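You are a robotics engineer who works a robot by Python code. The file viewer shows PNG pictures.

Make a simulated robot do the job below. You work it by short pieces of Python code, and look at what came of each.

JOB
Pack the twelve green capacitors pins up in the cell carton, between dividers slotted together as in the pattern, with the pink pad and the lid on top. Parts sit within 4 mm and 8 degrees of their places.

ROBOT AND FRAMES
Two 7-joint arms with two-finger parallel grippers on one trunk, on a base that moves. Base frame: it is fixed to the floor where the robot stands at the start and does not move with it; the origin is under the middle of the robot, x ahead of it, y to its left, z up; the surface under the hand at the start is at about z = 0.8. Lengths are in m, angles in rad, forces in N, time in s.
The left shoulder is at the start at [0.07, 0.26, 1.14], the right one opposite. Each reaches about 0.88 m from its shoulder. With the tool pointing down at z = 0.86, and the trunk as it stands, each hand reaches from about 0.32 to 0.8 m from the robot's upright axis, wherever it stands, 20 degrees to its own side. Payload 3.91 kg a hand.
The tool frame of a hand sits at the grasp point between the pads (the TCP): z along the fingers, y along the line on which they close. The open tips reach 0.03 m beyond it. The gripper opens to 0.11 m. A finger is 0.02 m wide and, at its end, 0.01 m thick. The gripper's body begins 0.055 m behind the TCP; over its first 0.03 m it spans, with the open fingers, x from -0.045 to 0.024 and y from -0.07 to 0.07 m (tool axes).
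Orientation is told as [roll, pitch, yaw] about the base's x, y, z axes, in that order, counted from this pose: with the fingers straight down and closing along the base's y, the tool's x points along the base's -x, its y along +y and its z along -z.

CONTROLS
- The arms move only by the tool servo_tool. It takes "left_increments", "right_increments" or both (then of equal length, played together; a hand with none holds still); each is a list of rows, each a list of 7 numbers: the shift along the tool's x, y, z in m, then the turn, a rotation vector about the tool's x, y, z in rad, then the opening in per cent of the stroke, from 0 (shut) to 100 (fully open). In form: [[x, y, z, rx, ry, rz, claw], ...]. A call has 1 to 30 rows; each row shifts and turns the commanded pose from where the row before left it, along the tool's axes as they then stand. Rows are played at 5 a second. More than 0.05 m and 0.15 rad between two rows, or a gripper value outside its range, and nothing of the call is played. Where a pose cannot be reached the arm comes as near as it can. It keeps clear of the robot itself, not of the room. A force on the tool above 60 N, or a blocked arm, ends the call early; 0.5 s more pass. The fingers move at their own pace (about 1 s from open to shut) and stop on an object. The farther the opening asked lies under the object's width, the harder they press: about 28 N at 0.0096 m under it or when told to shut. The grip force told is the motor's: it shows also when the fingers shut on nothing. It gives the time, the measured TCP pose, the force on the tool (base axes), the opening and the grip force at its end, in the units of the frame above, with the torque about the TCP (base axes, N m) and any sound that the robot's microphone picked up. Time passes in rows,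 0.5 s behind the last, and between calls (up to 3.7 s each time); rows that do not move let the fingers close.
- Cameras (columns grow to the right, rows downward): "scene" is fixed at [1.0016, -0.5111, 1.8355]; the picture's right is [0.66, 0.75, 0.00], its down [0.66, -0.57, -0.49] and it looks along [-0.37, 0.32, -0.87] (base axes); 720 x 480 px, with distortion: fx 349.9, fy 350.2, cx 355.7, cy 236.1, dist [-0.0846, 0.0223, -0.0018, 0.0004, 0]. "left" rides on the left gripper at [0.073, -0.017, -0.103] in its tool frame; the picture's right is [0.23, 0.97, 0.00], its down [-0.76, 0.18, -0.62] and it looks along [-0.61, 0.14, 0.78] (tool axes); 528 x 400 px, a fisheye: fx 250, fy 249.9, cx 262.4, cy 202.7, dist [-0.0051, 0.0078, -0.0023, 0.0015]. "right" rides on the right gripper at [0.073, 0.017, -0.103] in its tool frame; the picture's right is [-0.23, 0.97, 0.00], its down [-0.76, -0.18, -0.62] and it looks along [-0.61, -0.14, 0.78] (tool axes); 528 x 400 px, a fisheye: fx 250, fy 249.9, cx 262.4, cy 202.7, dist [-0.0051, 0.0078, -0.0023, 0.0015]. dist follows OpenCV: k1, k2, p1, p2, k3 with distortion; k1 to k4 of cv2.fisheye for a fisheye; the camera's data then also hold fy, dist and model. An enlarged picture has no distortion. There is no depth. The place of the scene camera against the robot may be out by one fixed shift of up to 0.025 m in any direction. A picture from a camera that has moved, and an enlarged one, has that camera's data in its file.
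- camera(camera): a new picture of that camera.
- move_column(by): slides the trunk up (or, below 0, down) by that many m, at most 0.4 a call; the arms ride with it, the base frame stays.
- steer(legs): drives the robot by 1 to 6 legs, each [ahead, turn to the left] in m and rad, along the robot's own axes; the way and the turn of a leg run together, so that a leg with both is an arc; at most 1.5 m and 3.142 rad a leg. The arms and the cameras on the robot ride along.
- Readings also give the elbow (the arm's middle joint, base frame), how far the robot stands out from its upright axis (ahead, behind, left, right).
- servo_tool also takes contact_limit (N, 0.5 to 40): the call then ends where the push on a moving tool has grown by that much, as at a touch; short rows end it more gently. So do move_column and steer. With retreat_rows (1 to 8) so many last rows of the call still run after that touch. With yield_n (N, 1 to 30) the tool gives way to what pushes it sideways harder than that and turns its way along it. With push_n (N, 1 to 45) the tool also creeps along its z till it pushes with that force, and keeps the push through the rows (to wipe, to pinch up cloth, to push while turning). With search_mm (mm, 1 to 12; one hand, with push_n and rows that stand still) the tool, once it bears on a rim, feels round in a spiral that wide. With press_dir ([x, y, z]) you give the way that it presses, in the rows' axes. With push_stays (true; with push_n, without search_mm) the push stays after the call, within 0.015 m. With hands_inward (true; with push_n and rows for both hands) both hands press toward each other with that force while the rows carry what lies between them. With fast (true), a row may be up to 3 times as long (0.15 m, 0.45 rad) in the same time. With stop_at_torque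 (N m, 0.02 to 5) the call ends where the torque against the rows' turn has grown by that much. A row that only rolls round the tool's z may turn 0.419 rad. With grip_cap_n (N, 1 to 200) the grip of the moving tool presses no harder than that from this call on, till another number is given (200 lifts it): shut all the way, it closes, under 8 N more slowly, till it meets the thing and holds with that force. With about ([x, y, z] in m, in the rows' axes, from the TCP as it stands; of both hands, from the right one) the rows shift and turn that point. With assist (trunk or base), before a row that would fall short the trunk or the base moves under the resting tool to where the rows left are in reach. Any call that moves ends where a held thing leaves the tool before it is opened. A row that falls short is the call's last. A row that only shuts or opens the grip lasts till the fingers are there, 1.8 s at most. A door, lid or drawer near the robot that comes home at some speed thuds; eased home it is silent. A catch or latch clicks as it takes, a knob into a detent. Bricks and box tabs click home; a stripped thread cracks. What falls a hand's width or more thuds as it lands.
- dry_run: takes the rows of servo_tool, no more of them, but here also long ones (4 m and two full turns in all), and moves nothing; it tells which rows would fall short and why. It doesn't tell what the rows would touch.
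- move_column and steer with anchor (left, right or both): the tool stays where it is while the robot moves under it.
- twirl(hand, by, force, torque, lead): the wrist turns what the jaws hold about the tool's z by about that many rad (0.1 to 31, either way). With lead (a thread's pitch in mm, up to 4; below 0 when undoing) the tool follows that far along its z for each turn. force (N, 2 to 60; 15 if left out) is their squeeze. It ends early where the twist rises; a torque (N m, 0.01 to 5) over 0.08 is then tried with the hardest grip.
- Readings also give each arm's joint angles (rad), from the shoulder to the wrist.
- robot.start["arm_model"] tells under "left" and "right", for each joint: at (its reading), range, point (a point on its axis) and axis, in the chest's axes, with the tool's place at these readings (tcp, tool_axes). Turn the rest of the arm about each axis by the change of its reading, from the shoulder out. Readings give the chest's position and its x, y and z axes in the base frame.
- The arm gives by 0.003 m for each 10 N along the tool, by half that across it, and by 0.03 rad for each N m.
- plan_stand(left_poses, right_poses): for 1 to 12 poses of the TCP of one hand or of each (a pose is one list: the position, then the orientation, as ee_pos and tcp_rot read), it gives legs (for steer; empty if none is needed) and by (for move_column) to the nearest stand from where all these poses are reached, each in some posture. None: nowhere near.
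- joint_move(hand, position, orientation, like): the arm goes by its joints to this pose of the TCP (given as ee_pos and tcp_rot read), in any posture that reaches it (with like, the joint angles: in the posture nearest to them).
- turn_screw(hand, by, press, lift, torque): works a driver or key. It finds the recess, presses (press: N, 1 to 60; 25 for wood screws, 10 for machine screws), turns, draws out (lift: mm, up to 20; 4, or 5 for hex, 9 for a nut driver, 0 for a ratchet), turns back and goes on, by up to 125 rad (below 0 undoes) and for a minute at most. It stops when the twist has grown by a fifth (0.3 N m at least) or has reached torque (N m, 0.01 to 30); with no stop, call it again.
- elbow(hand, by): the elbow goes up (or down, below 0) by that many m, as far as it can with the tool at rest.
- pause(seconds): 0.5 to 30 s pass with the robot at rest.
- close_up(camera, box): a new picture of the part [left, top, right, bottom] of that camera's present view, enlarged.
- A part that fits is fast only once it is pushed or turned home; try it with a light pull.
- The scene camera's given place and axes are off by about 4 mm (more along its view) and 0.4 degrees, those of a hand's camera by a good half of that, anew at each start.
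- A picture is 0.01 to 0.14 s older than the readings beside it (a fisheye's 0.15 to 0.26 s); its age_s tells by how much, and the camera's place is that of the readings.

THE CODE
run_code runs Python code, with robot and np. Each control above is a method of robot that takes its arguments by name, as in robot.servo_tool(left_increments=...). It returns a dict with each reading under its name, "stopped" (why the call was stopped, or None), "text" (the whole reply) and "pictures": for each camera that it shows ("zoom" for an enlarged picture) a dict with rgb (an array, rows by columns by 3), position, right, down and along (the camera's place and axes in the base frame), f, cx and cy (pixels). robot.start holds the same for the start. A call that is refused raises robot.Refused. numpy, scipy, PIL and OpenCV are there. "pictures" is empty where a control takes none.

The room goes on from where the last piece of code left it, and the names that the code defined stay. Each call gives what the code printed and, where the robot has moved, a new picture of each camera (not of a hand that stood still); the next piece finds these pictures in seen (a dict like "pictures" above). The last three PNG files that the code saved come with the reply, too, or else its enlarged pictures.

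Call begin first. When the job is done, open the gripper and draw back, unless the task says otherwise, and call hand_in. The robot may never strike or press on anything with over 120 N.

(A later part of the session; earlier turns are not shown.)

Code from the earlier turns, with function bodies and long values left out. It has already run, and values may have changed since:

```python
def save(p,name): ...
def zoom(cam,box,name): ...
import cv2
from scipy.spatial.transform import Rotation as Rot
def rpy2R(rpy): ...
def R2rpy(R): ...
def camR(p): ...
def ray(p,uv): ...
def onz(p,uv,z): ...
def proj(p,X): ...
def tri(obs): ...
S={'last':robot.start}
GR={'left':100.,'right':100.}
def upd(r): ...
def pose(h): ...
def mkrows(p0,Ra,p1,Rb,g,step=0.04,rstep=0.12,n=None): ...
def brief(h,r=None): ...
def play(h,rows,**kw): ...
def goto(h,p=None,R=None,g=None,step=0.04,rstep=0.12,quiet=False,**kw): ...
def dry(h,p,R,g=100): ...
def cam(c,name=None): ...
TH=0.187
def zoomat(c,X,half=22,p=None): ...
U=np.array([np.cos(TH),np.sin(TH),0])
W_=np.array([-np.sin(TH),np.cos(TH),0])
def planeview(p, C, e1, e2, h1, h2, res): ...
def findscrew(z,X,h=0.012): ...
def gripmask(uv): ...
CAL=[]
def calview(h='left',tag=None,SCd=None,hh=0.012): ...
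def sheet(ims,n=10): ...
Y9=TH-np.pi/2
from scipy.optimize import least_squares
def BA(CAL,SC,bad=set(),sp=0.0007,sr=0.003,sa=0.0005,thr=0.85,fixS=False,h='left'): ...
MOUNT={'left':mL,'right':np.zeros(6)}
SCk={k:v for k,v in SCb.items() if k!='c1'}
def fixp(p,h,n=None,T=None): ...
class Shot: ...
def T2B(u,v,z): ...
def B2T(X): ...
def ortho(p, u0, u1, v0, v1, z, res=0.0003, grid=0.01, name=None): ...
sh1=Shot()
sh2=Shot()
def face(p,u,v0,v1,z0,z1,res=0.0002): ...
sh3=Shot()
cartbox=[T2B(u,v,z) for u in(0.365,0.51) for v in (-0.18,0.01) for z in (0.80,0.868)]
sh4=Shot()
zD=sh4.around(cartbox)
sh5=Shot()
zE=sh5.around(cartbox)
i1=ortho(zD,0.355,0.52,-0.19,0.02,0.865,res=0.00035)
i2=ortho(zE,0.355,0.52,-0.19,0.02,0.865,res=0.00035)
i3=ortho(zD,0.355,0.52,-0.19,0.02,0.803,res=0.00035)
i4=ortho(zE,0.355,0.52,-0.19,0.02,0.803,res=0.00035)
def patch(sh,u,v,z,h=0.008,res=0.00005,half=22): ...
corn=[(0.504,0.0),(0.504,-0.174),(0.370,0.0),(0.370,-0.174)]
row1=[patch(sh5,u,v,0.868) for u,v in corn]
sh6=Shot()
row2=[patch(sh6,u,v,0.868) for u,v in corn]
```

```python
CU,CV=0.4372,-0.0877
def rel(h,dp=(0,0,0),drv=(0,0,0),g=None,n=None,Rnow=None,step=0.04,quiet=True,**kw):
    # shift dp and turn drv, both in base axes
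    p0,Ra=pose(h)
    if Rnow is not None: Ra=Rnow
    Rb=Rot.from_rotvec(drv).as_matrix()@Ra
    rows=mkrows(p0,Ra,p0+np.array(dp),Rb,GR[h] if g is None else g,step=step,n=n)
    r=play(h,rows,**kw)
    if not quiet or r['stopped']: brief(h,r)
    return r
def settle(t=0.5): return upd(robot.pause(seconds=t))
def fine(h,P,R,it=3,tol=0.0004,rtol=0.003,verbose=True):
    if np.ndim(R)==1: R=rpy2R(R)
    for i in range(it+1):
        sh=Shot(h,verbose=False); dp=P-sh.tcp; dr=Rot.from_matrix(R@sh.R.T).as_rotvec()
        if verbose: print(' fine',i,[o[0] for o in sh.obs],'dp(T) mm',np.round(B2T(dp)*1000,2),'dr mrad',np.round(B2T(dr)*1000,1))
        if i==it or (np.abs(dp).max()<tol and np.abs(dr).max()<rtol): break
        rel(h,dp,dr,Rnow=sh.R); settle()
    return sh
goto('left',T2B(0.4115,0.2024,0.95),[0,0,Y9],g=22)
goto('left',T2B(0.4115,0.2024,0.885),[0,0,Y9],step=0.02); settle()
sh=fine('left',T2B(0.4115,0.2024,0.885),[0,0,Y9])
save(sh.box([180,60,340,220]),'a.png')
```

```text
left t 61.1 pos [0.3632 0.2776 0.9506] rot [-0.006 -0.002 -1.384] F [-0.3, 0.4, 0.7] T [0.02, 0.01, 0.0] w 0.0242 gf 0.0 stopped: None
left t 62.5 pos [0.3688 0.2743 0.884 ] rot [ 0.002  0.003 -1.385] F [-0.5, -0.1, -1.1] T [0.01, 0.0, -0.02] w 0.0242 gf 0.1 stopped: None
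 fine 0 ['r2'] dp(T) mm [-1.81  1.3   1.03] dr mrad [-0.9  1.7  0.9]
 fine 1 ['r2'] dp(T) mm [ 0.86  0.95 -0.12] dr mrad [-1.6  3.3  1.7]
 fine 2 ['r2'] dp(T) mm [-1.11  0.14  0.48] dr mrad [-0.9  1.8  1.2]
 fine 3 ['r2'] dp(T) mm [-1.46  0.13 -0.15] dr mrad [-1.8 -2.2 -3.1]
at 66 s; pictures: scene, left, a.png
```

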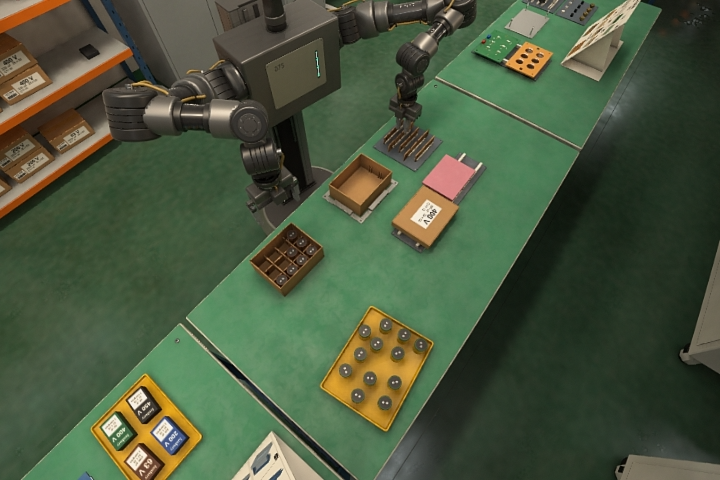

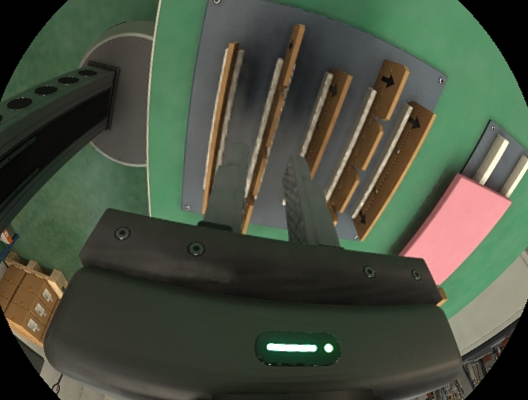

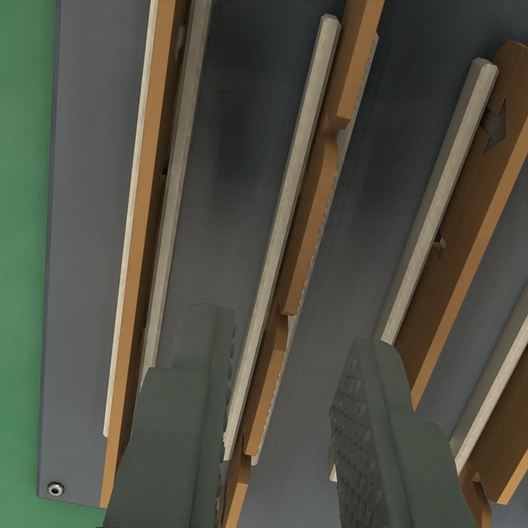

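```python
def gripmask(uv):
    x,y=uv
    if not(6<x<522 and 5<y<202+max(0,(x-100))*0.15): return False
    if np.hypot(x-262,y-202)>295: return False
    return True
rel('left',[0,0,0.012]); settle()
prev=Shot(); 
for d in [(0.001,0,0),(-0.001,0,0),(0,0.001,0),(0,-0.001,0),(0,0,0),(0,0,0),(-0.0005,0,0),(0,0.0005,0)]:
    rel('left',T2B(*d)); settle(); s2=Shot(verbose=False)
    print(d,len(s2.obs),'vis',np.round(B2T(s2.tcp-prev.tcp)*1000,2),'read',np.round(B2T(s2.T-prev.T)*1000,2),'rot',np.round(B2T(Rot.from_matrix(s2.R@prev.R.T).as_rotvec())*1000,1),S['last']['left_joint angles'],S['last']['chest position']); prev=s2
```

```text
screws ['r0', 'r2', 'r3'] n(mm,mrad) [ 0.1  0.5  1.   0.6 -0.6  0.6]
(0.001, 0, 0) 3 vis [ 0.45 -0.99 -2.71] read [ 0.54 -0.92 -1.7 ] rot [ 0.6  1.3 -0.1] [1.993, 0.738, -2.079, 2.459, -1.197, 0.037, 1.838] [0.0002, -0.0009, 1.1405]
(-0.001, 0, 0) 3 vis [-1.09 -0.3   1.24] read [-0.52  0.5   0.3 ] rot [-1.7  0.5 -0.3] [1.991, 0.738, -2.079, 2.463, -1.197, 0.035, 1.843] [0.0002, -0.0009, 1.1405]
(0, 0.001, 0) 3 vis [ 0.69 -0.22 -0.54] read [-0.95  0.38  0.5 ] rot [-0.1 -1.5  0.1] [1.995, 0.74, -2.077, 2.464, -1.199, 0.037, 1.843] [0.0002, -0.001, 1.1405]
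(0, -0.001, 0) 3 vis [-0.46  0.33 -0.42] read [ 0.52 -0.5  -0.2 ] rot [0.7 1.3 0.9] [1.993, 0.738, -2.077, 2.463, -1.199, 0.037, 1.843] [0.0002, -0.0009, 1.1405]
(0, 0, 0) 3 vis [ 0.07 -0.13 -0.01] read [0. 0. 0.] rot [ 0.1  0.1 -0.1] [1.993, 0.738, -2.077, 2.463, -1.199, 0.037, 1.843] [0.0002, -0.0009, 1.1405]
(0, 0, 0) 3 vis [-0.05  0.06 -0.05] read [0. 0. 0.] rot [-0.   0.1 -0.1] [1.993, 0.738, -2.077, 2.463, -1.199, 0.037, 1.843] [0.0002, -0.0009, 1.1405]
(-0.0005, 0, 0) 3 vis [1.35 0.23 2.52] read [-0.14  0.33  1.  ] rot [ 0.1 -1.5  0.3] [1.995, 0.737, -2.075, 2.466, -1.199, 0.038, 1.847] [0.0002, -0.0009, 1.1405]
(0, 0.0005, 0) 3 vis [-2.2  -0.41 -0.81] read [-1.05 -0.72  0.3 ] rot [-0.6  0.4  0.1] [1.993, 0.738, -2.075, 2.464, -1.199, 0.037, 1.845] [0.0002, -0.0008, 1.1405]
at 75 s; pictures: scene, left, 299_zoom.png, 300_zoom.png, 301_zoom.png
```

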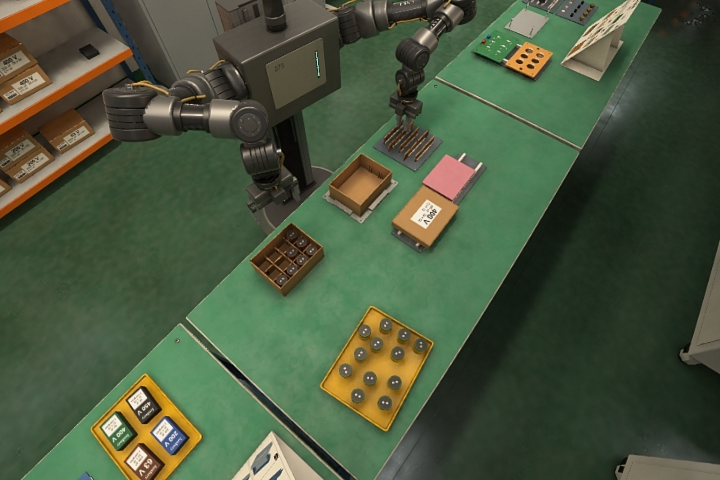

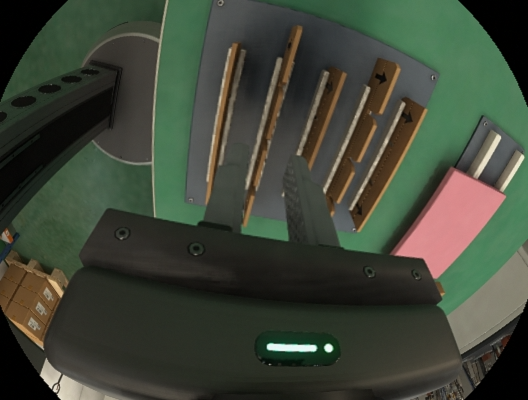

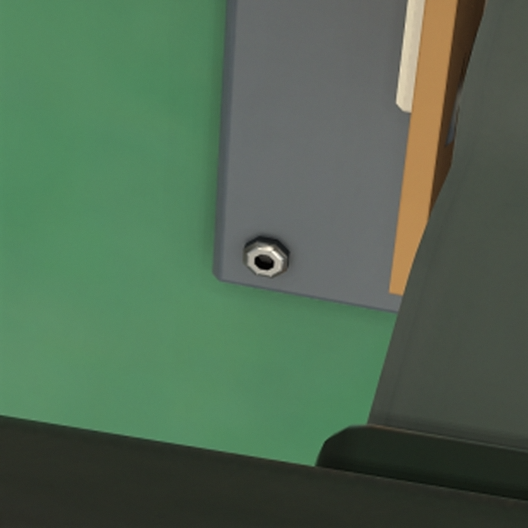

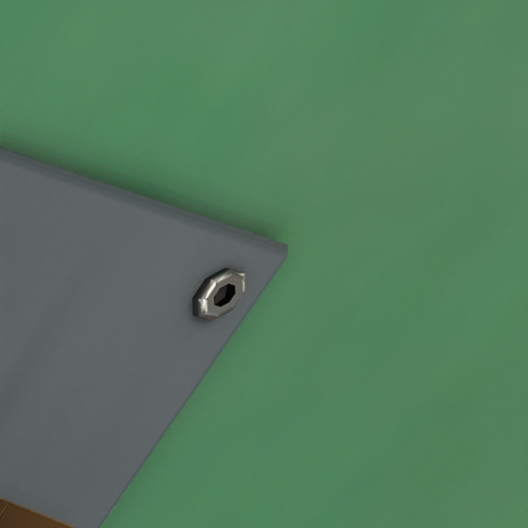

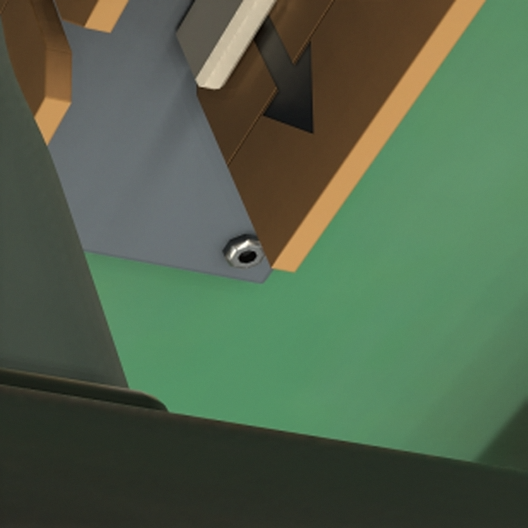

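```python
upd(robot.move_column(by=0.06)); brief('left'); print(S['last']['chest position'])
goto('left',T2B(0.4115,0.2024,0.885),[0,0,Y9],step=0.02); settle()
sh=Shot(); print(B2T(sh.tcp),R2rpy(sh.R),S['last']['left_joint angles'])
tgt=T2B(0.4115,0.2024,0.854)
rel('left',tgt-sh.tcp,Rot.from_matrix(rpy2R([0,0,Y9])@sh.R.T).as_rotvec(),Rnow=sh.R,step=0.01,contact_limit=4,quiet=False); settle()
sh=Shot(); print(B2T(sh.tcp),R2rpy(sh.R))
save(sh.box([180,60,340,220]),'a.png')
```

```text
left t 76.5 pos [0.3663 0.2765 0.9572] rot [-0.003  0.001 -1.381] F [0.3, 0.6, -0.1] T [-0.03, -0.02, -0.01] w 0.0242 gf 0.0 stopped: None
[0.0004, -0.0001, 1.1979]
left t 77.9 pos [0.3683 0.2765 0.8877] rot [-0.003  0.001 -1.381] F [-0.7, -0.1, -0.5] T [0.01, 0.01, -0.03] w 0.0242 gf 0.0 stopped: None
screws ['r0', 'r2', 'r3'] n(mm,mrad) [ 0.7  0.2 -0.9 -0.2  0.2  2.1]
[0.4144 0.2034 0.8865] [-0.0032  0.0008 -1.3789] [1.799, 0.717, -2.129, 2.382, -1.161, -0.164, 1.772]
left t 80.1 pos [0.364  0.2723 0.8553] rot [ 0.003 -0.007 -1.389] F [0.1, 0.4, 0.2] T [0.05, -0.03, -0.01] w 0.0242 gf 0.1 stopped: None
screws ['r2'] n(mm,mrad) [ 0.4 -0.2  0.3  0.3 -0.6 -0.8]
[0.4085 0.1995 0.8557] [ 0.0037 -0.0068 -1.3899]
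at 81 s; pictures: scene, right, left, a.png
```

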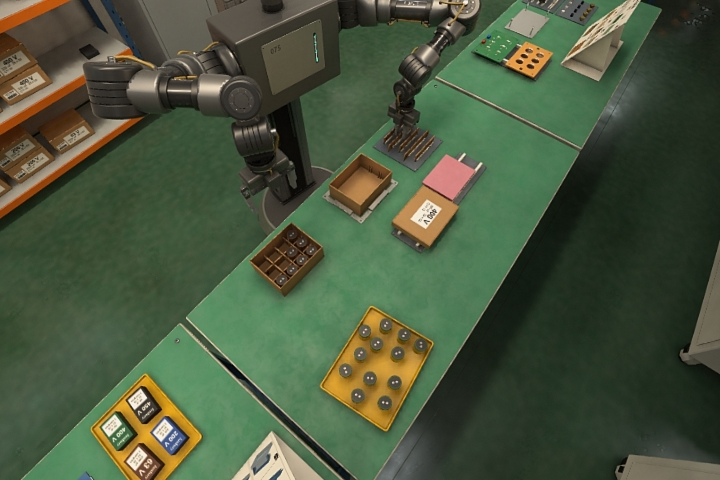

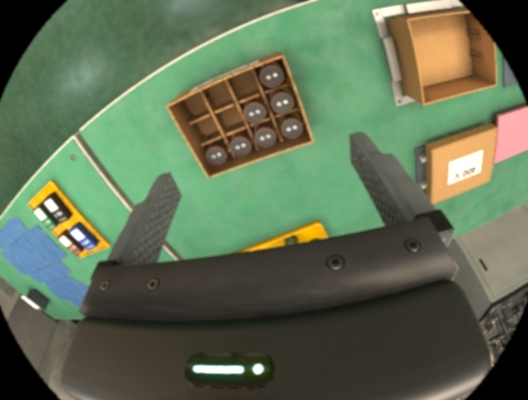

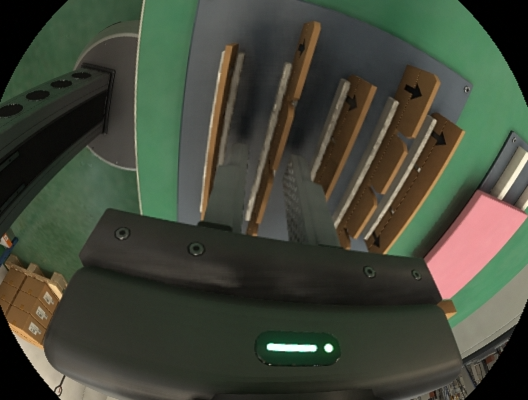

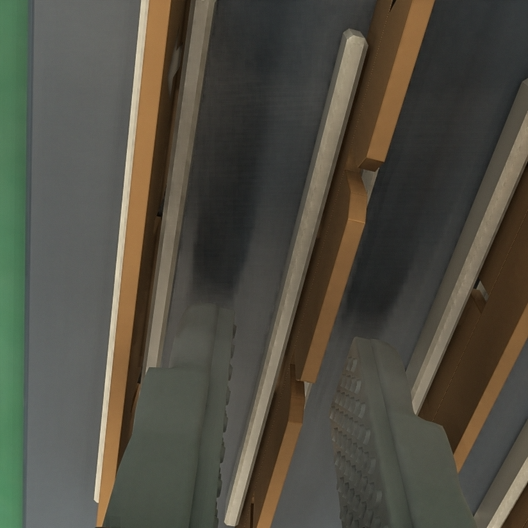

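```python
CMD={'left':list(pose('left')),'right':list(pose('right'))}
def play(h,rows,**kw):
    r=None
    for i in range(0,len(rows),30):
        ch=rows[i:i+30]
        r=upd(robot.servo_tool(**{h+'_increments':ch},**kw))
        if r['stopped'] or any(k in kw for k in('yield_n','push_n','assist','about')):
            CMD[h]=list(pose(h))
            if r['stopped']: break
        else:
            p,R=CMD[h]
            for row in ch: p=p+R@np.array(row[:3]); R=R@Rot.from_rotvec(row[3:6]).as_matrix()
            CMD[h]=[p,R]
    GR[h]=rows[-1][6]
    return r
def go(h,p=None,R=None,g=None,step=0.04,rstep=0.12,quiet=False,hold=0,**kw):
    p0,Ra=CMD[h]
    if p is None: p=p0
    if R is None: R=Ra
    if np.ndim(R)==1: R=rpy2R(R)
    if g is None: g=GR[h]
    rows=mkrows(p0,Ra,np.array(p),R,g,step,rstep)+[[0,0,0,0,0,0,g]]*hold
    r=play(h,rows,**kw)
    if not quiet or r['stopped']: brief(h,r)
    return r
def errs(sh,h='left'):
    return np.r_[B2T(sh.tcp-CMD[h][0]),B2T(Rot.from_matrix(sh.R@CMD[h][1].T).as_rotvec())]*1000
E=[]
base=T2B(0.4115,0.2024,0.91)
for d in [(0,0,0),(0.01,0,0),(0,0,0),(-0.01,0,0),(0,0,0),(0,0.01,0),(0,0,0),(0,-0.01,0),(0,0,0),(0,0,0.02),(0,0,0),(0,0,0.02),(0,0,0),(0,0,-0.02),(0,0,0)]:
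    go('left',base+T2B(*d),[0,0,Y9],step=0.01,quiet=True); s1=S['last']; settle(); s2=Shot(verbose=False); e=errs(s2); E.append(e)
    print(d,len(s2.obs),np.round(e,1),'read',np.round(B2T(s2.T-CMD['left'][0])*1000,1),'first',np.round(B2T(s1['left_ee_pos']-CMD['left'][0])*1000,1))
E=np.array(E); print(E.mean(0),E.std(0)); save(s2.raw,'a.png')
```

```text
(0, 0, 0) 4 [ 2.7  0.9 -0.9  4.7 -6.   2.3] read [ 1.8  1.5 -1.9] first [ 1.7  1.5 -1.6]
(0.01, 0, 0) 3 [ 0.6  1.2 -1.3  4.2 -5.6  5.4] read [-0.   1.7 -1.1] first [-0.2  1.8 -1. ]
(0, 0, 0) 4 [ 0.4  1.6 -0.9  5.4 -5.1  2.5] read [ 0.5  2.1 -1.2] first [ 0.6  2.1 -1.2]
(-0.01, 0, 0) 4 [ 0.4  0.8 -1.5  5.  -4.8  4.3] read [ 0.4  1.2 -2.1] first [ 0.1  1.2 -2. ]
(0, 0, 0) 4 [ 2.   2.3 -0.5  3.8 -5.9  4.2] read [ 0.8  3.  -0.5] first [ 0.7  2.7 -0.7]
(0, 0.01, 0) 4 [ 0.6  0.9 -0.3  3.8 -6.2  4.1] read [ 0.3  1.4 -2.1] first [ 0.4  0.8 -1.9]
(0, 0, 0) 4 [-0.8  2.  -1.9  5.7 -4.7  3.8] read [-0.3  1.7 -1.7] first [-0.2  1.5 -1.9]
(0, -0.01, 0) 3 [ 0.7 -0.4 -2.6  5.7 -5.9  4.7] read [ 0.5 -0.8 -2.6] first [ 0.5 -0.5 -2.6]
(0, 0, 0) 4 [ 0.8 -1.  -4.5  5.  -5.8  2.4] read [-0.3 -0.1 -4.2] first [-0.4  0.4 -4.3]
(0, 0, 0.02) 4 [ 0.3 -0.6 -2.8  4.8 -5.6  4.2] read [ 0.4  0.3 -1.8] first [ 0.2  0.3 -1.6]
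(0, 0, 0) 4 [ 0.7  1.1  0.3  4.6 -6.2  3.2] read [0.4 1.7 0.4] first [0.5 2.1 0.3]
(0, 0, 0.02) 4 [-0.5  0.1 -1.8  4.8 -4.5  4.2] read [ 0.4  0.9 -2.1] first [ 0.5  0.9 -2. ]
(0, 0, 0) 4 [ 0.   1.  -1.   4.6 -4.1  5.4] read [-0.   1.  -1.7] first [ 0.   1.2 -2. ]
(0, 0, -0.02) 3 [-0.6  2.3 -1.9  5.9 -5.4  3.7] read [-0.4  2.  -1.8] first [-0.5  2.2 -1.5]
(0, 0, 0) 3 [-0.2  2.1  0.6  6.2 -5.8  5.1] read [-0.5  1.3  0.7] first [-0.7  1.4  0.9]
[ 0.4825  0.9512 -1.4009  4.9558 -5.4434  3.9716] [0.9069 1.0162 1.2461 0.7046 0.6439 0.9759]
at 100 s; pictures: scene, left, a.png
```

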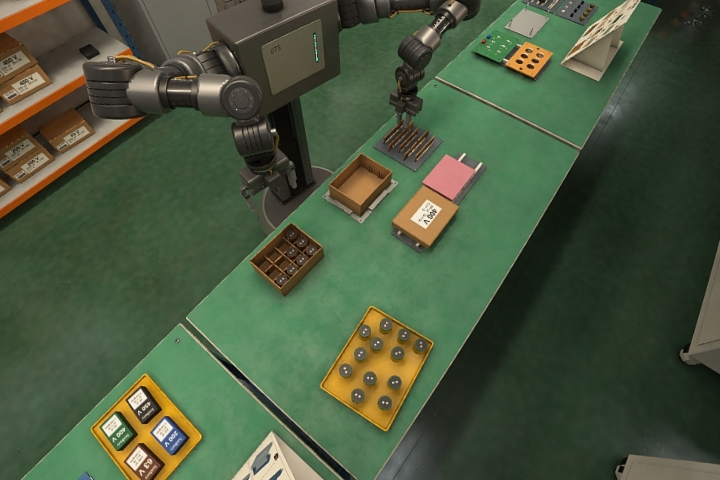

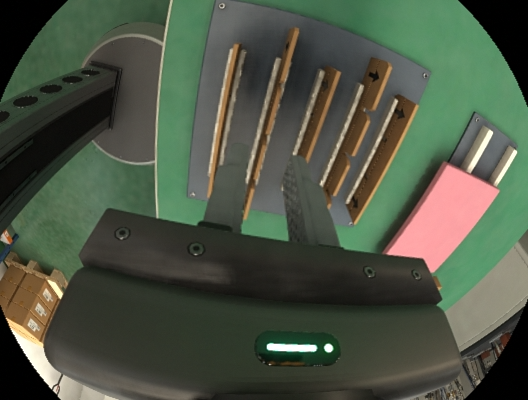

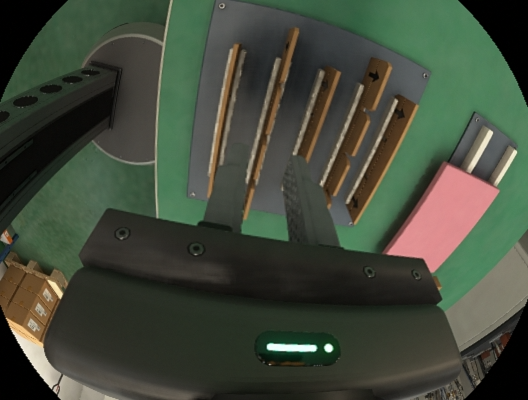

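```python
def adj(h,e):
    CMD[h]=[CMD[h][0]+T2B(*(e[:3]/1000)),Rot.from_rotvec(T2B(*(e[3:]/1000))).as_matrix()@CMD[h][1]]
adj('left',E.mean(0))
def approach(h,P,R,tol=(0.7,1.0,1.2),tries=6):
    for i in range(tries):
        if i: go(h,P+[0,0,0.002],R,quiet=True)
        go(h,P,R,step=0.01,quiet=True); sh=Shot(h,verbose=False); e=errs(sh,h); print(' try',i,len(sh.obs),np.round(e,1),S['last'][h+'_wrist_force'])
        if (np.abs(e[:3])<tol).all(): break
    return sh
go('left',T2B(0.4115,0.2024,0.875),[0,0,Y9],step=0.02)
sh=approach('left',T2B(0.4115,0.2024,0.8545),[0,0,Y9])
go('left',g=0,hold=2); 
sh=Shot(); print(B2T(sh.tcp),R2rpy(sh.R)); shg=sh
save(sh.box([200,0,380,240]),'a.png')
```

```text
left t 100.7 pos [0.3654 0.2749 0.876 ] rot [-0.002  0.    -1.39 ] F [-0.2, 0.7, 0.1] T [0.0, 0.03, 0.01] w 0.0242 gf 0.0 stopped: None
 try 0 1 [ 0.3  1.1  1.1  2.3  1.7 -6. ] [-0.4, -0.3, 0.3]
 try 1 1 [-0.2  1.   0.3  0.4  1.7 -5.9] [-0.6, -0.6, 0.6]
 try 2 1 [ 0.1 -0.6  0.6 -0.   2.3 -5.7] [0.1, -0.2, 0.2]
left t 105.0 pos [0.3672 0.2745 0.855 ] rot [-0.002  0.    -1.39 ] F [0.1, 0.4, 0.4] T [-0.02, 0.0, 0.03] w 0.0022 gf 27.8 stopped: None
screws ['r2'] n(mm,mrad) [ 0.4 -0.2  0.3  0.3 -0.6 -0.7]
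[0.4122 0.2012 0.8553] [-0.0013  0.0002 -1.3907]
at 105 s; pictures: scene, left, a.png
```

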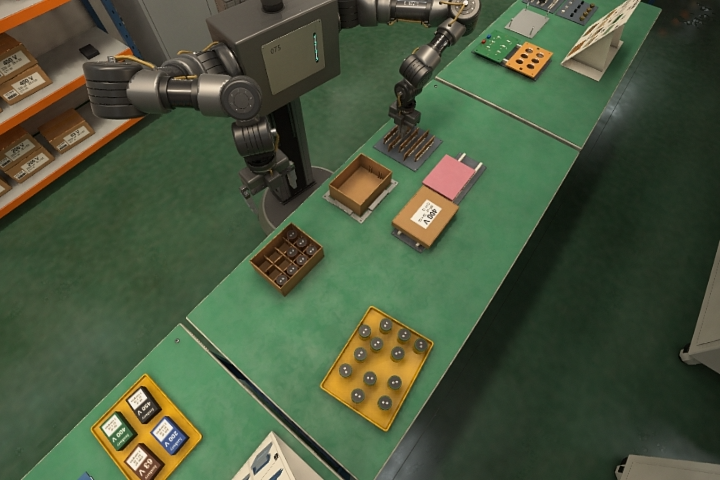

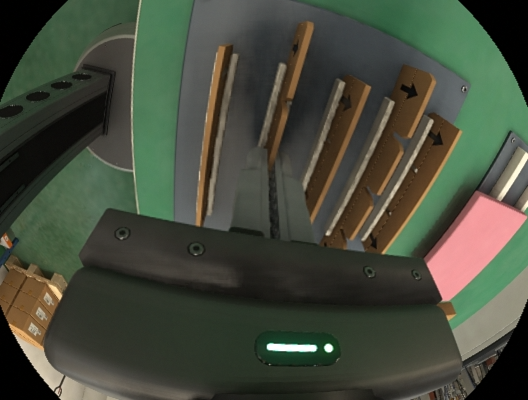

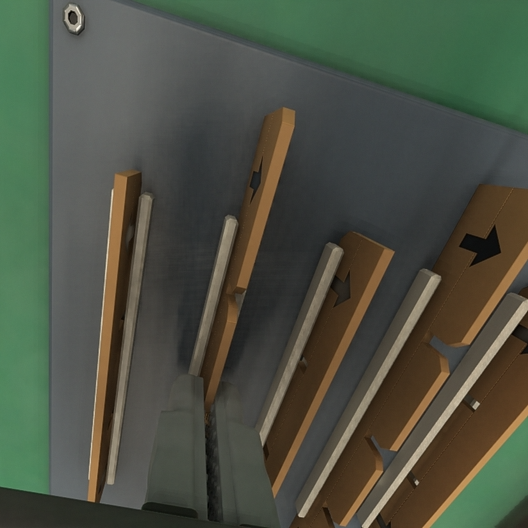

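```python
go('left',T2B(0.4115,0.2024,0.875),step=0.007,contact_limit=10)
go('left',T2B(0.4115,0.2024,0.935),step=0.02)
def outline(kind):
    H=0.036
    if kind=='long':
        L=0.08575; pts=[(-L,0),(-L,H-0.007),(-L+0.003,H)]
        for c in(-0.0417,0,0.0417): pts+=[(c-0.005,H),(c-0.0019,H-0.006),(c-0.0019,H/2),(c+0.0019,H/2),(c+0.0019,H-0.006),(c+0.005,H)]
        pts+=[(L-0.003,H),(L,H-0.007),(L,0)]
    else:
        L=0.065; pts=[(-L,H),(L,H),(L,0.007),(L-0.003,0)]
        for c in(0.02085,-0.02085): pts+=[(c+0.005,0),(c+0.0019,0.006),(c+0.0019,H/2),(c-0.0019,H/2),(c-0.0019,0.006),(c-0.005,0)]
        pts+=[(-L+0.003,0),(-L,0.007)]
    return np.array(pts)
def divpts(kind,q):
    # q: x,y,z of the bottom middle in the tool frame, tilt about tool y, turn about tool z
    o=outline(kind); out=[]
    Rq=Rot.from_rotvec([0,q[3],q[4]]).as_matrix()
    for y in(-0.0015,0.0015):
        P=np.c_[o[:,0],np.full(len(o),y),-o[:,1]]; out.append(P@Rq.T+np.array(q[:3]))
    return out
def overlay(z,polys,scale=2,col=(0,255,255)):
    im=cv2.resize(z['rgb'],None,fx=scale,fy=scale,interpolation=cv2.INTER_CUBIC)
    for P in polys:
        uv=(proj(z,np.array(P))+0.5)*scale-0.5
        cv2.polylines(im,[np.round(uv*16).astype(np.int32)],True,col,1,cv2.LINE_AA,4)
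    return im
sh=Shot(); q=[0.0012,0,0.0513,0,0]
z=sh.box([240,10,340,170]); 
im=overlay(z,[P@sh.R.T+sh.tcp for P in divpts('long',q)]); save(im,'a.png'); zh=z; shh=sh
```

```text
left t 106.3 pos [0.3677 0.2751 0.8728] rot [-0.002  0.    -1.39 ] F [0.0, 0.5, 0.2] T [-0.02, 0.01, -0.02] w 0.0022 gf 28.0 stopped: None
left t 107.3 pos [0.3662 0.2737 0.9351] rot [-0.002  0.    -1.39 ] F [-0.6, -0.1, -0.2] T [0.01, -0.02, 0.01] w 0.0022 gf 27.9 stopped: None
screws ['r0', 'r1', 'r2', 'r3'] n(mm,mrad) [ 0.4 -0.4 -3.5 -0.9  1.3 -0.1]
at 107 s; pictures: scene, left, a.png
```

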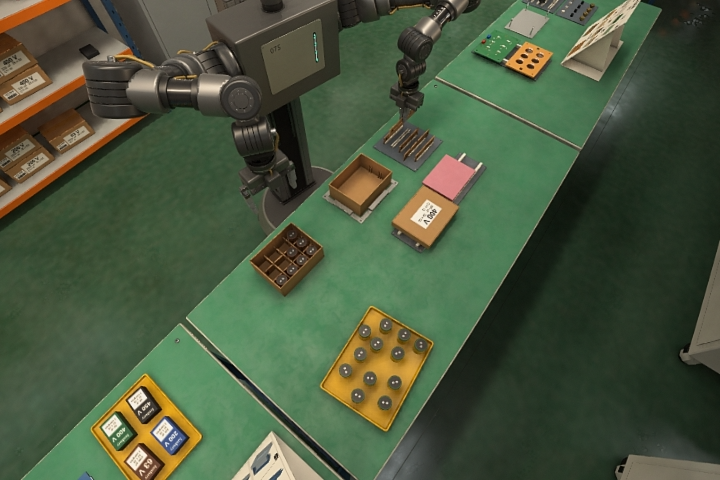

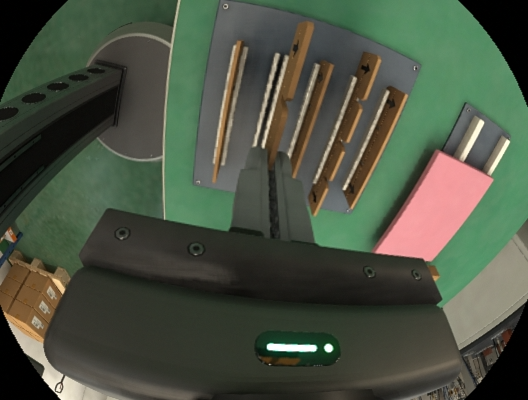

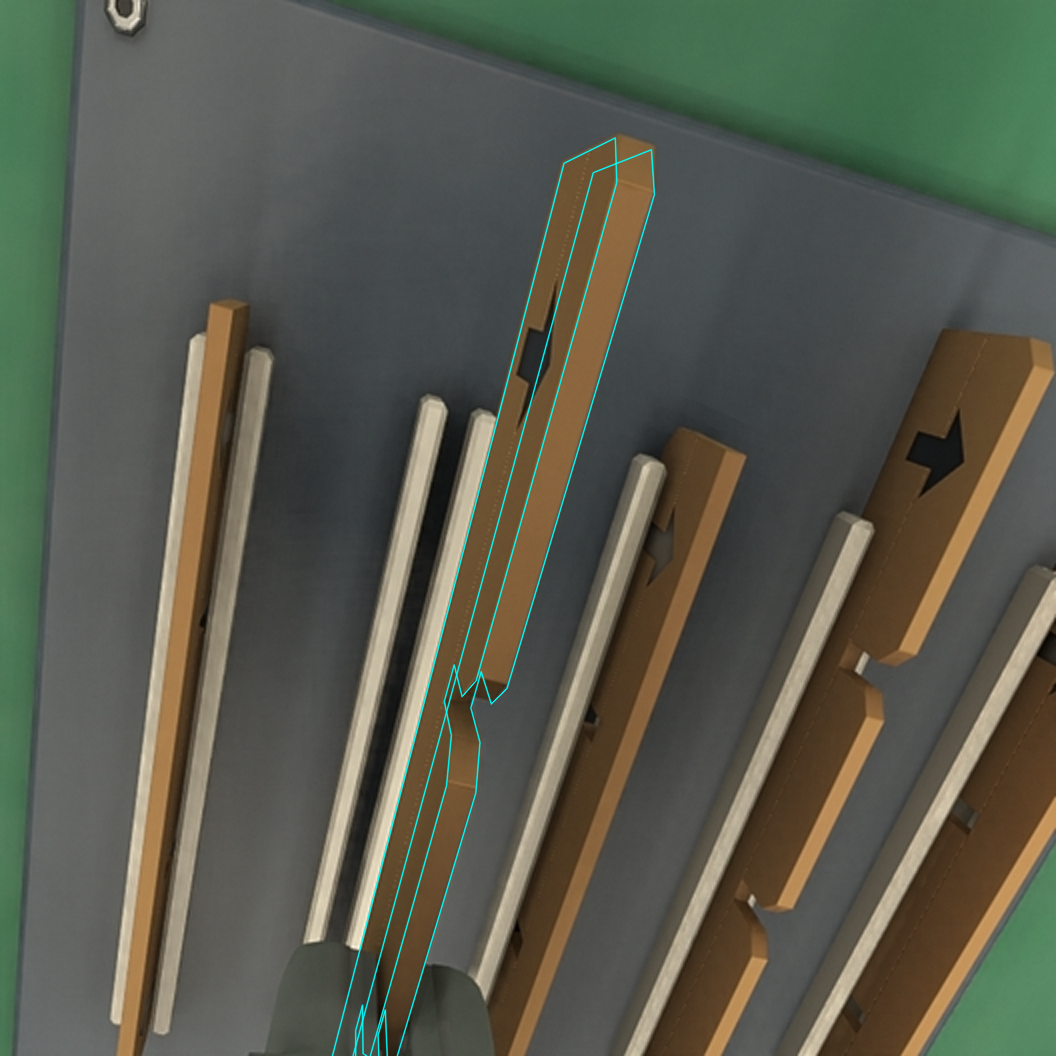

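```python
R9=rpy2R([0,0,Y9])
def rotT(ax,a): return Rot.from_rotvec(np.array(ax)*a).as_matrix()
def gopt(h,c,X,R,**kw): return go(h,np.array(X)-R@np.array(c),R,**kw)
RES={'left':[],'right':[]}
def look(h='left',verbose=True,**kw):
    settle(); sh=Shot(h,verbose=False,**kw); e=errs(sh,h); RES[h].append(e)
    if verbose: print('  look',[o[0] for o in sh.obs],'err',np.round(e,1),'F',S['last'][h+'_wrist_force'],'T',S['last'][h+'_ft_torque'])
    return sh
q=[0.0015,0,0.0513,0,0]; c=np.array([q[0]+0.08575,0,q[2]]); ug=CU-0.02085; VW=-0.0011
Rt=rotT(U,-0.06)@R9
go('left',T2B(0.4115,0.2024,0.95))
gopt('left',c,T2B(ug,VW-0.004,0.895),Rt); sh=look()
gopt('left',c,T2B(ug,VW-0.004,0.874),Rt,step=0.01); sh=look()
print(B2T(sh.tcp+sh.R@c))
z=sh.box([230,0,350,120])
rim=[T2B(u,v,0.868) for u,v in[(0.371,VW),(0.5033,VW),(0.5033,-0.1744),(0.371,-0.1744)]]
save(overlay(z,[P@sh.R.T+sh.tcp for P in divpts('long',q)]+[rim]),'a.png')
```

```text
left t 108.0 pos [0.367  0.275  0.9498] rot [-0.002  0.    -1.39 ] F [0.9, 0.0, -0.5] T [-0.01, 0.01, 0.04] w 0.0022 gf 27.6 stopped: None
left t 110.2 pos [ 0.4259 -0.0115  0.9539] rot [-0.01  -0.062 -1.387] F [0.3, 0.8, -0.5] T [0.01, 0.0, -0.02] w 0.0022 gf 28.3 stopped: None
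  look ['c2'] err [-0.1 -1.4  2.  -2.1 10.3 -3.7] F [0.4, -1.1, -0.5] T [0.02, -0.04, 0.0]
left t 111.6 pos [ 0.4261 -0.0102  0.9308] rot [-0.01  -0.062 -1.389] F [-0.5, 0.8, -0.4] T [0.02, -0.02, 0.0] w 0.0022 gf 27.6 stopped: None
  look ['c2'] err [-0.4 -0.7  1.3 -1.1  9.  -5.9] F [-0.1, -0.4, 0.5] T [0.03, 0.01, 0.0]
[ 0.4159 -0.0059  0.8753]
at 112 s; pictures: scene, left, a.png
```

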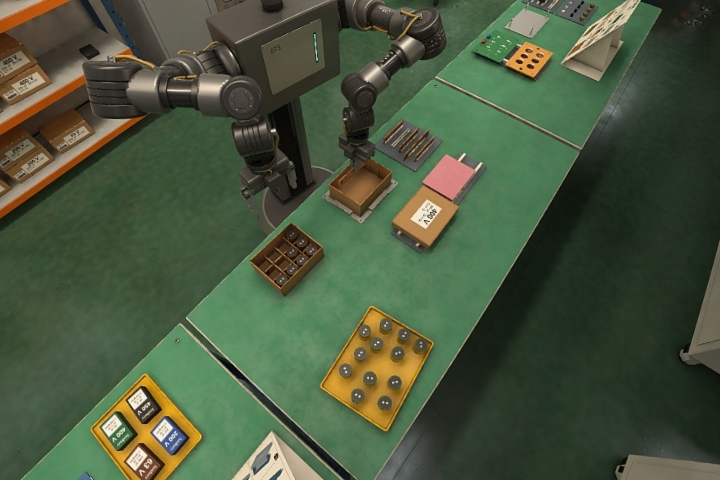

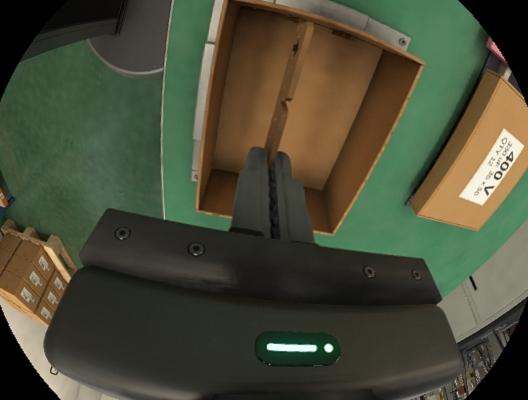

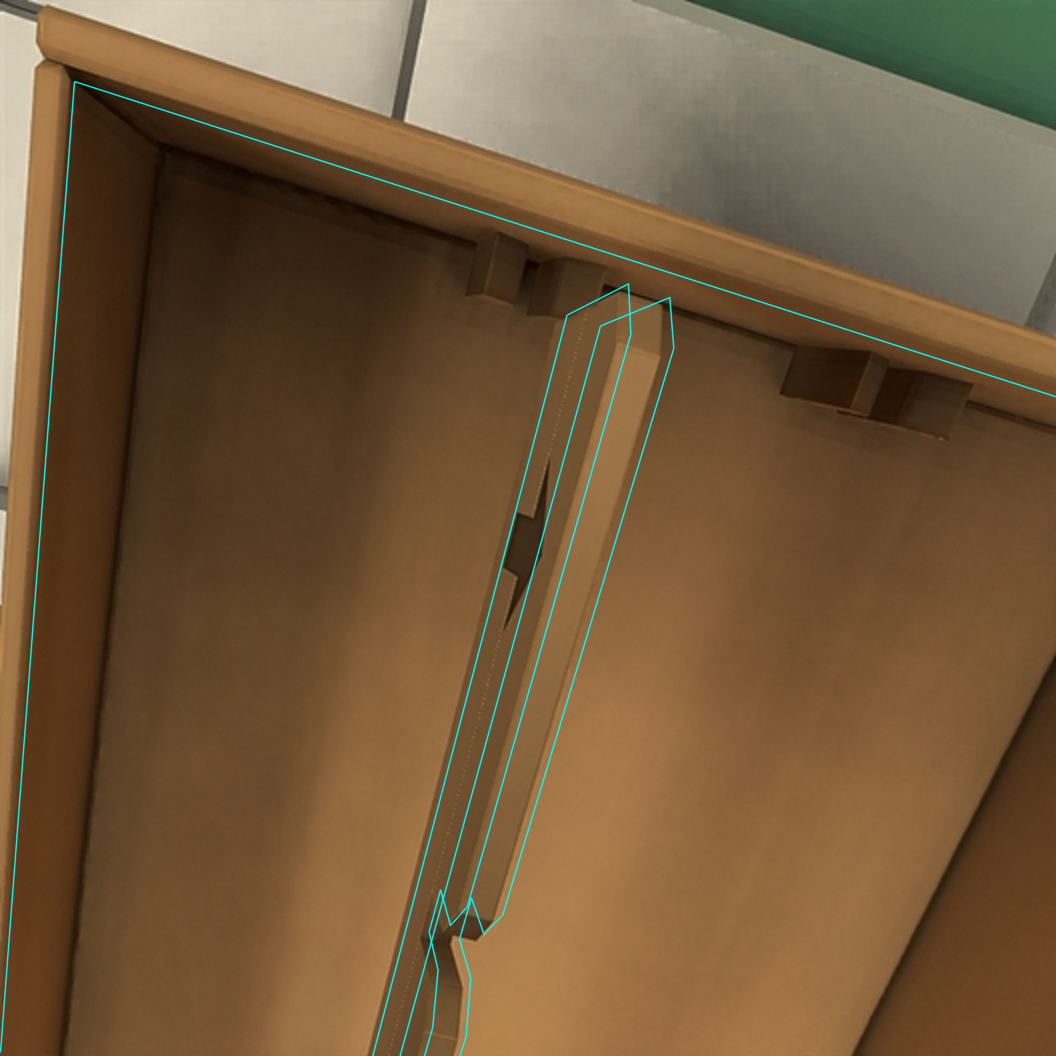

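```python
recs=[(r['p'],r['read']) for r in CAL]+[(x.raw,x.read) for x in(sh1,sh2,sh3,sh4,sh5,sh6,shg,shh,sh)]
A=[]
Rn=camR({'right':[0.23,0.97,0],'down':[-0.76,0.18,-0.62],'along':[-0.61,0.14,0.78]})
for p,rd in recs:
    Rt_=rpy2R(rd['left_tcp_rot']); A.append(np.r_[Rt_.T@(p['position']-np.array(rd['left_ee_pos'])),Rot.from_matrix(Rt_.T@camR(p)@Rn.T).as_rotvec()])
A=np.array(A); print(A*1000); print(A.mean(0),A.std(0))
```

```text
[[  73.1099  -16.2179 -102.7662   -0.7601    0.6846    1.5924]
 [  72.835   -17.2313 -103.9729   -1.1884   -0.5376    3.3979]
 [  72.9504  -16.5656 -101.6066    1.7048    0.3388    0.8779]
 [  71.507   -17.3124 -102.6442    1.1845    3.0742    2.999 ]
 [  71.3552  -17.5102 -103.6959   -1.6228    3.7902   -0.7765]
 [  74.0777  -16.2675 -103.3472   -2.3952    1.4925    3.8039]
 [  71.4446  -15.978  -103.0883   -1.3695    0.2588    0.4298]
 [  72.8963  -16.0851 -102.3112   -3.4941    1.0948    3.1839]
 [  72.3489  -17.7101 -103.4372    1.7491    0.75      3.7724]
 [  72.9573  -17.3787 -103.8098   -0.8427    2.1021    3.6144]
 [  72.1406  -16.7945 -102.2388   -1.9395   -0.3892    2.2885]
 [  72.6857  -15.709  -103.7359   -2.0426    1.7602    1.5248]
 [  74.0354  -16.2478 -103.9784   -2.8023    0.7339    0.0007]
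 [  71.544   -16.3648 -102.7066   -2.754    -2.4564    0.3022]
 [  71.544   -16.3648 -102.7066   -2.754    -2.4564    0.3022]
 [  72.96    -17.6609 -103.9645    0.5194    1.4955    2.3056]
 [  73.0785  -17.821  -103.647    -3.4806    0.9325    0.7674]
 [  72.2937  -15.4997 -102.8492   -5.524     0.6883    3.3418]
 [  73.6839  -16.3622 -103.0593    0.1181    1.0997    3.6019]
 [  73.5654  -17.6966 -103.3614   -1.8698    0.3912    2.3857]
 [  73.8684  -16.6906 -102.1668    1.281     0.8851    1.371 ]
 [  73.8325  -16.4942 -102.3672   -2.0192    0.6347    1.117 ]
 [  73.3056  -17.3156 -102.9722   -3.0395    0.6168    0.7936]]
[ 0.0728 -0.0168 -0.1031 -0.0014  0.0007  0.0019] [0.0009 0.0007 0.0007 0.0018 0.0014 0.0014]
at 112 s; pictures: none, as the robot has not moved
```

```python
NOM={'left':(A.mean(0)[:3],Rot.from_rotvec(A.mean(0)[3:]).as_matrix()@Rn)}
def setcam(p,h,tcp,R):
    t,Rc=NOM[h]; m=MOUNT[h]; Rw=R@Rc
    q=dict(p); q['position']=tcp+R@t+Rw@m[:3]; q['right'],q['down'],q['along']=(Rw@Rot.from_rotvec(m[3:]).as_matrix()).T
    return q
class Shot:
    def __init__(s,h='left',refine=True,SCd=None,verbose=True):
        s.h=h; s.raw=cam(h); s.read=S['last']; s.T=np.array(s.read[h+'_ee_pos']); Rr=rpy2R(s.read[h+'_tcp_rot'])
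        t,Rc=NOM[h]; R2=camR(s.raw)@Rc.T; T2=s.raw['position']-R2@t
        R0_=Rot.from_matrix(np.array([Rr,R2])).mean().as_matrix(); T0=(s.T+T2)/2
        s.tcp,s.R=T0,R0_; s.n=np.zeros(6); s.p=setcam(s.raw,h,T0,R0_); obs=[]
        if refine:
            for k,X in (SCk if SCd is None else SCd).items():
                if not gripmask(proj(s.p,X)): continue
                z=s.at(X); uv,Y,sc,vis=findscrew(z,X,0.006)
                if sc>0.95 and np.linalg.norm(Y-X)<0.0032: obs.append((k,X,camR(z).T@ray(z,uv)[0]))
            def f(n):
                q=setcam(s.raw,h,T0+n[:3],Rot.from_rotvec(n[3:]).as_matrix()@R0_); R=camR(q); res=list(n/([0.0005]*3+[0.0012]*3))
                for k,X,d in obs:
                    c=R.T@(X-q['position']); res+=list((c/np.linalg.norm(c)-d)/0.0007)
                return res
            if obs: s.n=least_squares(f,np.zeros(6),x_scale=0.001,loss='soft_l1',f_scale=2).x
            if verbose: print('screws',[o[0] for o in obs],'n(mm,mrad)',np.round(s.n*1000,1))
        s.tcp=T0+s.n[:3]; s.R=Rot.from_rotvec(s.n[3:]).as_matrix()@R0_; s.p=setcam(s.raw,h,s.tcp,s.R); s.obs=obs
    def box(s,box):
        return setcam(robot.close_up(camera=s.h,box=[float(x) for x in box])['pictures']['zoom'],s.h,s.tcp,s.R)
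    def at(s,X,half=22):
        return setcam(zoomat(s.h,X,half,p=s.p),s.h,s.tcp,s.R)
    def around(s,Xs,m=6):
        uv=proj(s.p,np.array(Xs)); lo=np.maximum(uv.min(0)-m,0); hi=np.minimum(uv.max(0)+m,[528,400])
        return s.box([lo[0],lo[1],hi[0],hi[1]])
sh=look(); z=sh.box([230,0,350,120])
save(overlay(z,[P@sh.R.T+sh.tcp for P in divpts('long',q)]+[rim]),'a.png')
```

```text
look ['c2'] err [-0.5 -0.2  1.3 -1.4  8.8 -4.1] F [0.5, 0.0, -0.9] T [-0.01, 0.01, 0.02]
at 113 s; pictures: scene, a.png
```

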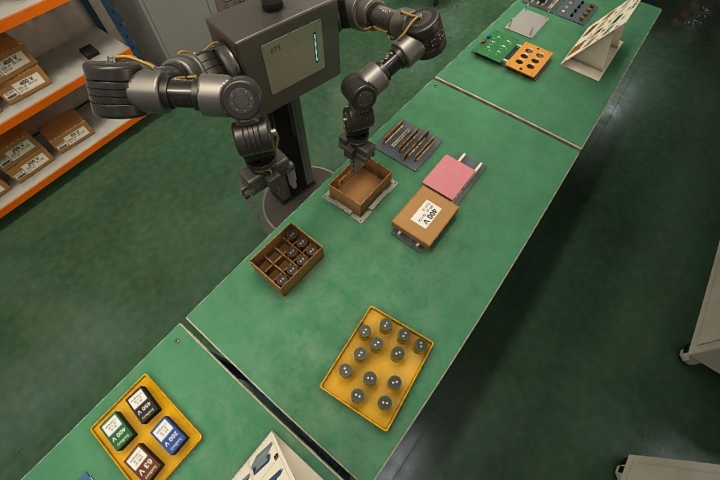

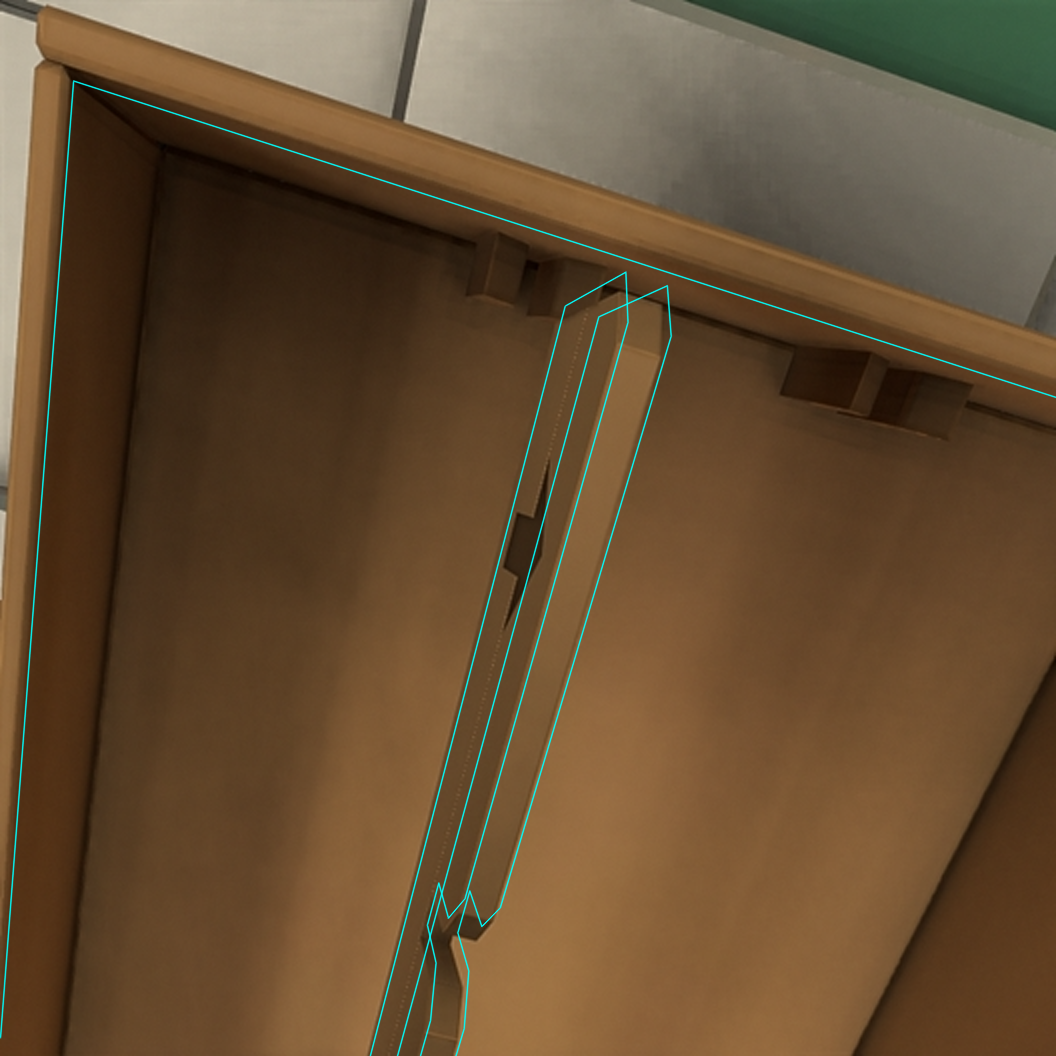

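```python
adj('left',np.array([0,0,0.5,0,3.5,-3.5]))
q=[0.0002,-0.0002,0.0513,0,0]; c=np.array([q[0]+0.08575,q[1],q[2]])
gopt('left',c,T2B(ug,VW-0.0035,0.8625),Rt,step=0.004,contact_limit=4)
gopt('left',c,T2B(ug,VW+0.0001,0.8625),Rt,step=0.002,contact_limit=5)
sh=look(); print(B2T(sh.tcp+sh.R@c), B2T(sh.tcp+sh.R@(c-[0.1715,0,0])))
save(overlay(sh.box([230,0,350,120]),[P@sh.R.T+sh.tcp for P in divpts('long',q)]+[rim]),'a.png')
```

```text
left t 113.8 pos [ 0.4254 -0.0099  0.9196] rot [-0.004 -0.058 -1.38 ] F [0.3, 0.5, 0.0] T [0.01, -0.03, 0.01] w 0.0022 gf 28.6 stopped: None
left t 114.7 pos [ 0.4252 -0.005   0.9185] rot [-0.004 -0.058 -1.381] F [0.5, 1.1, -0.2] T [0.0, 0.02, 0.02] w 0.0022 gf 27.6 stopped: None
  look ['c2'] err [-0.1  0.3 -0.4  2.7  2.6  3.3] F [0.1, -0.5, 0.8] T [0.03, -0.02, -0.01]
[ 0.4159 -0.0005  0.8623] [ 0.4165 -0.1717  0.8721]
at 115 s; pictures: scene, left, a.png
```

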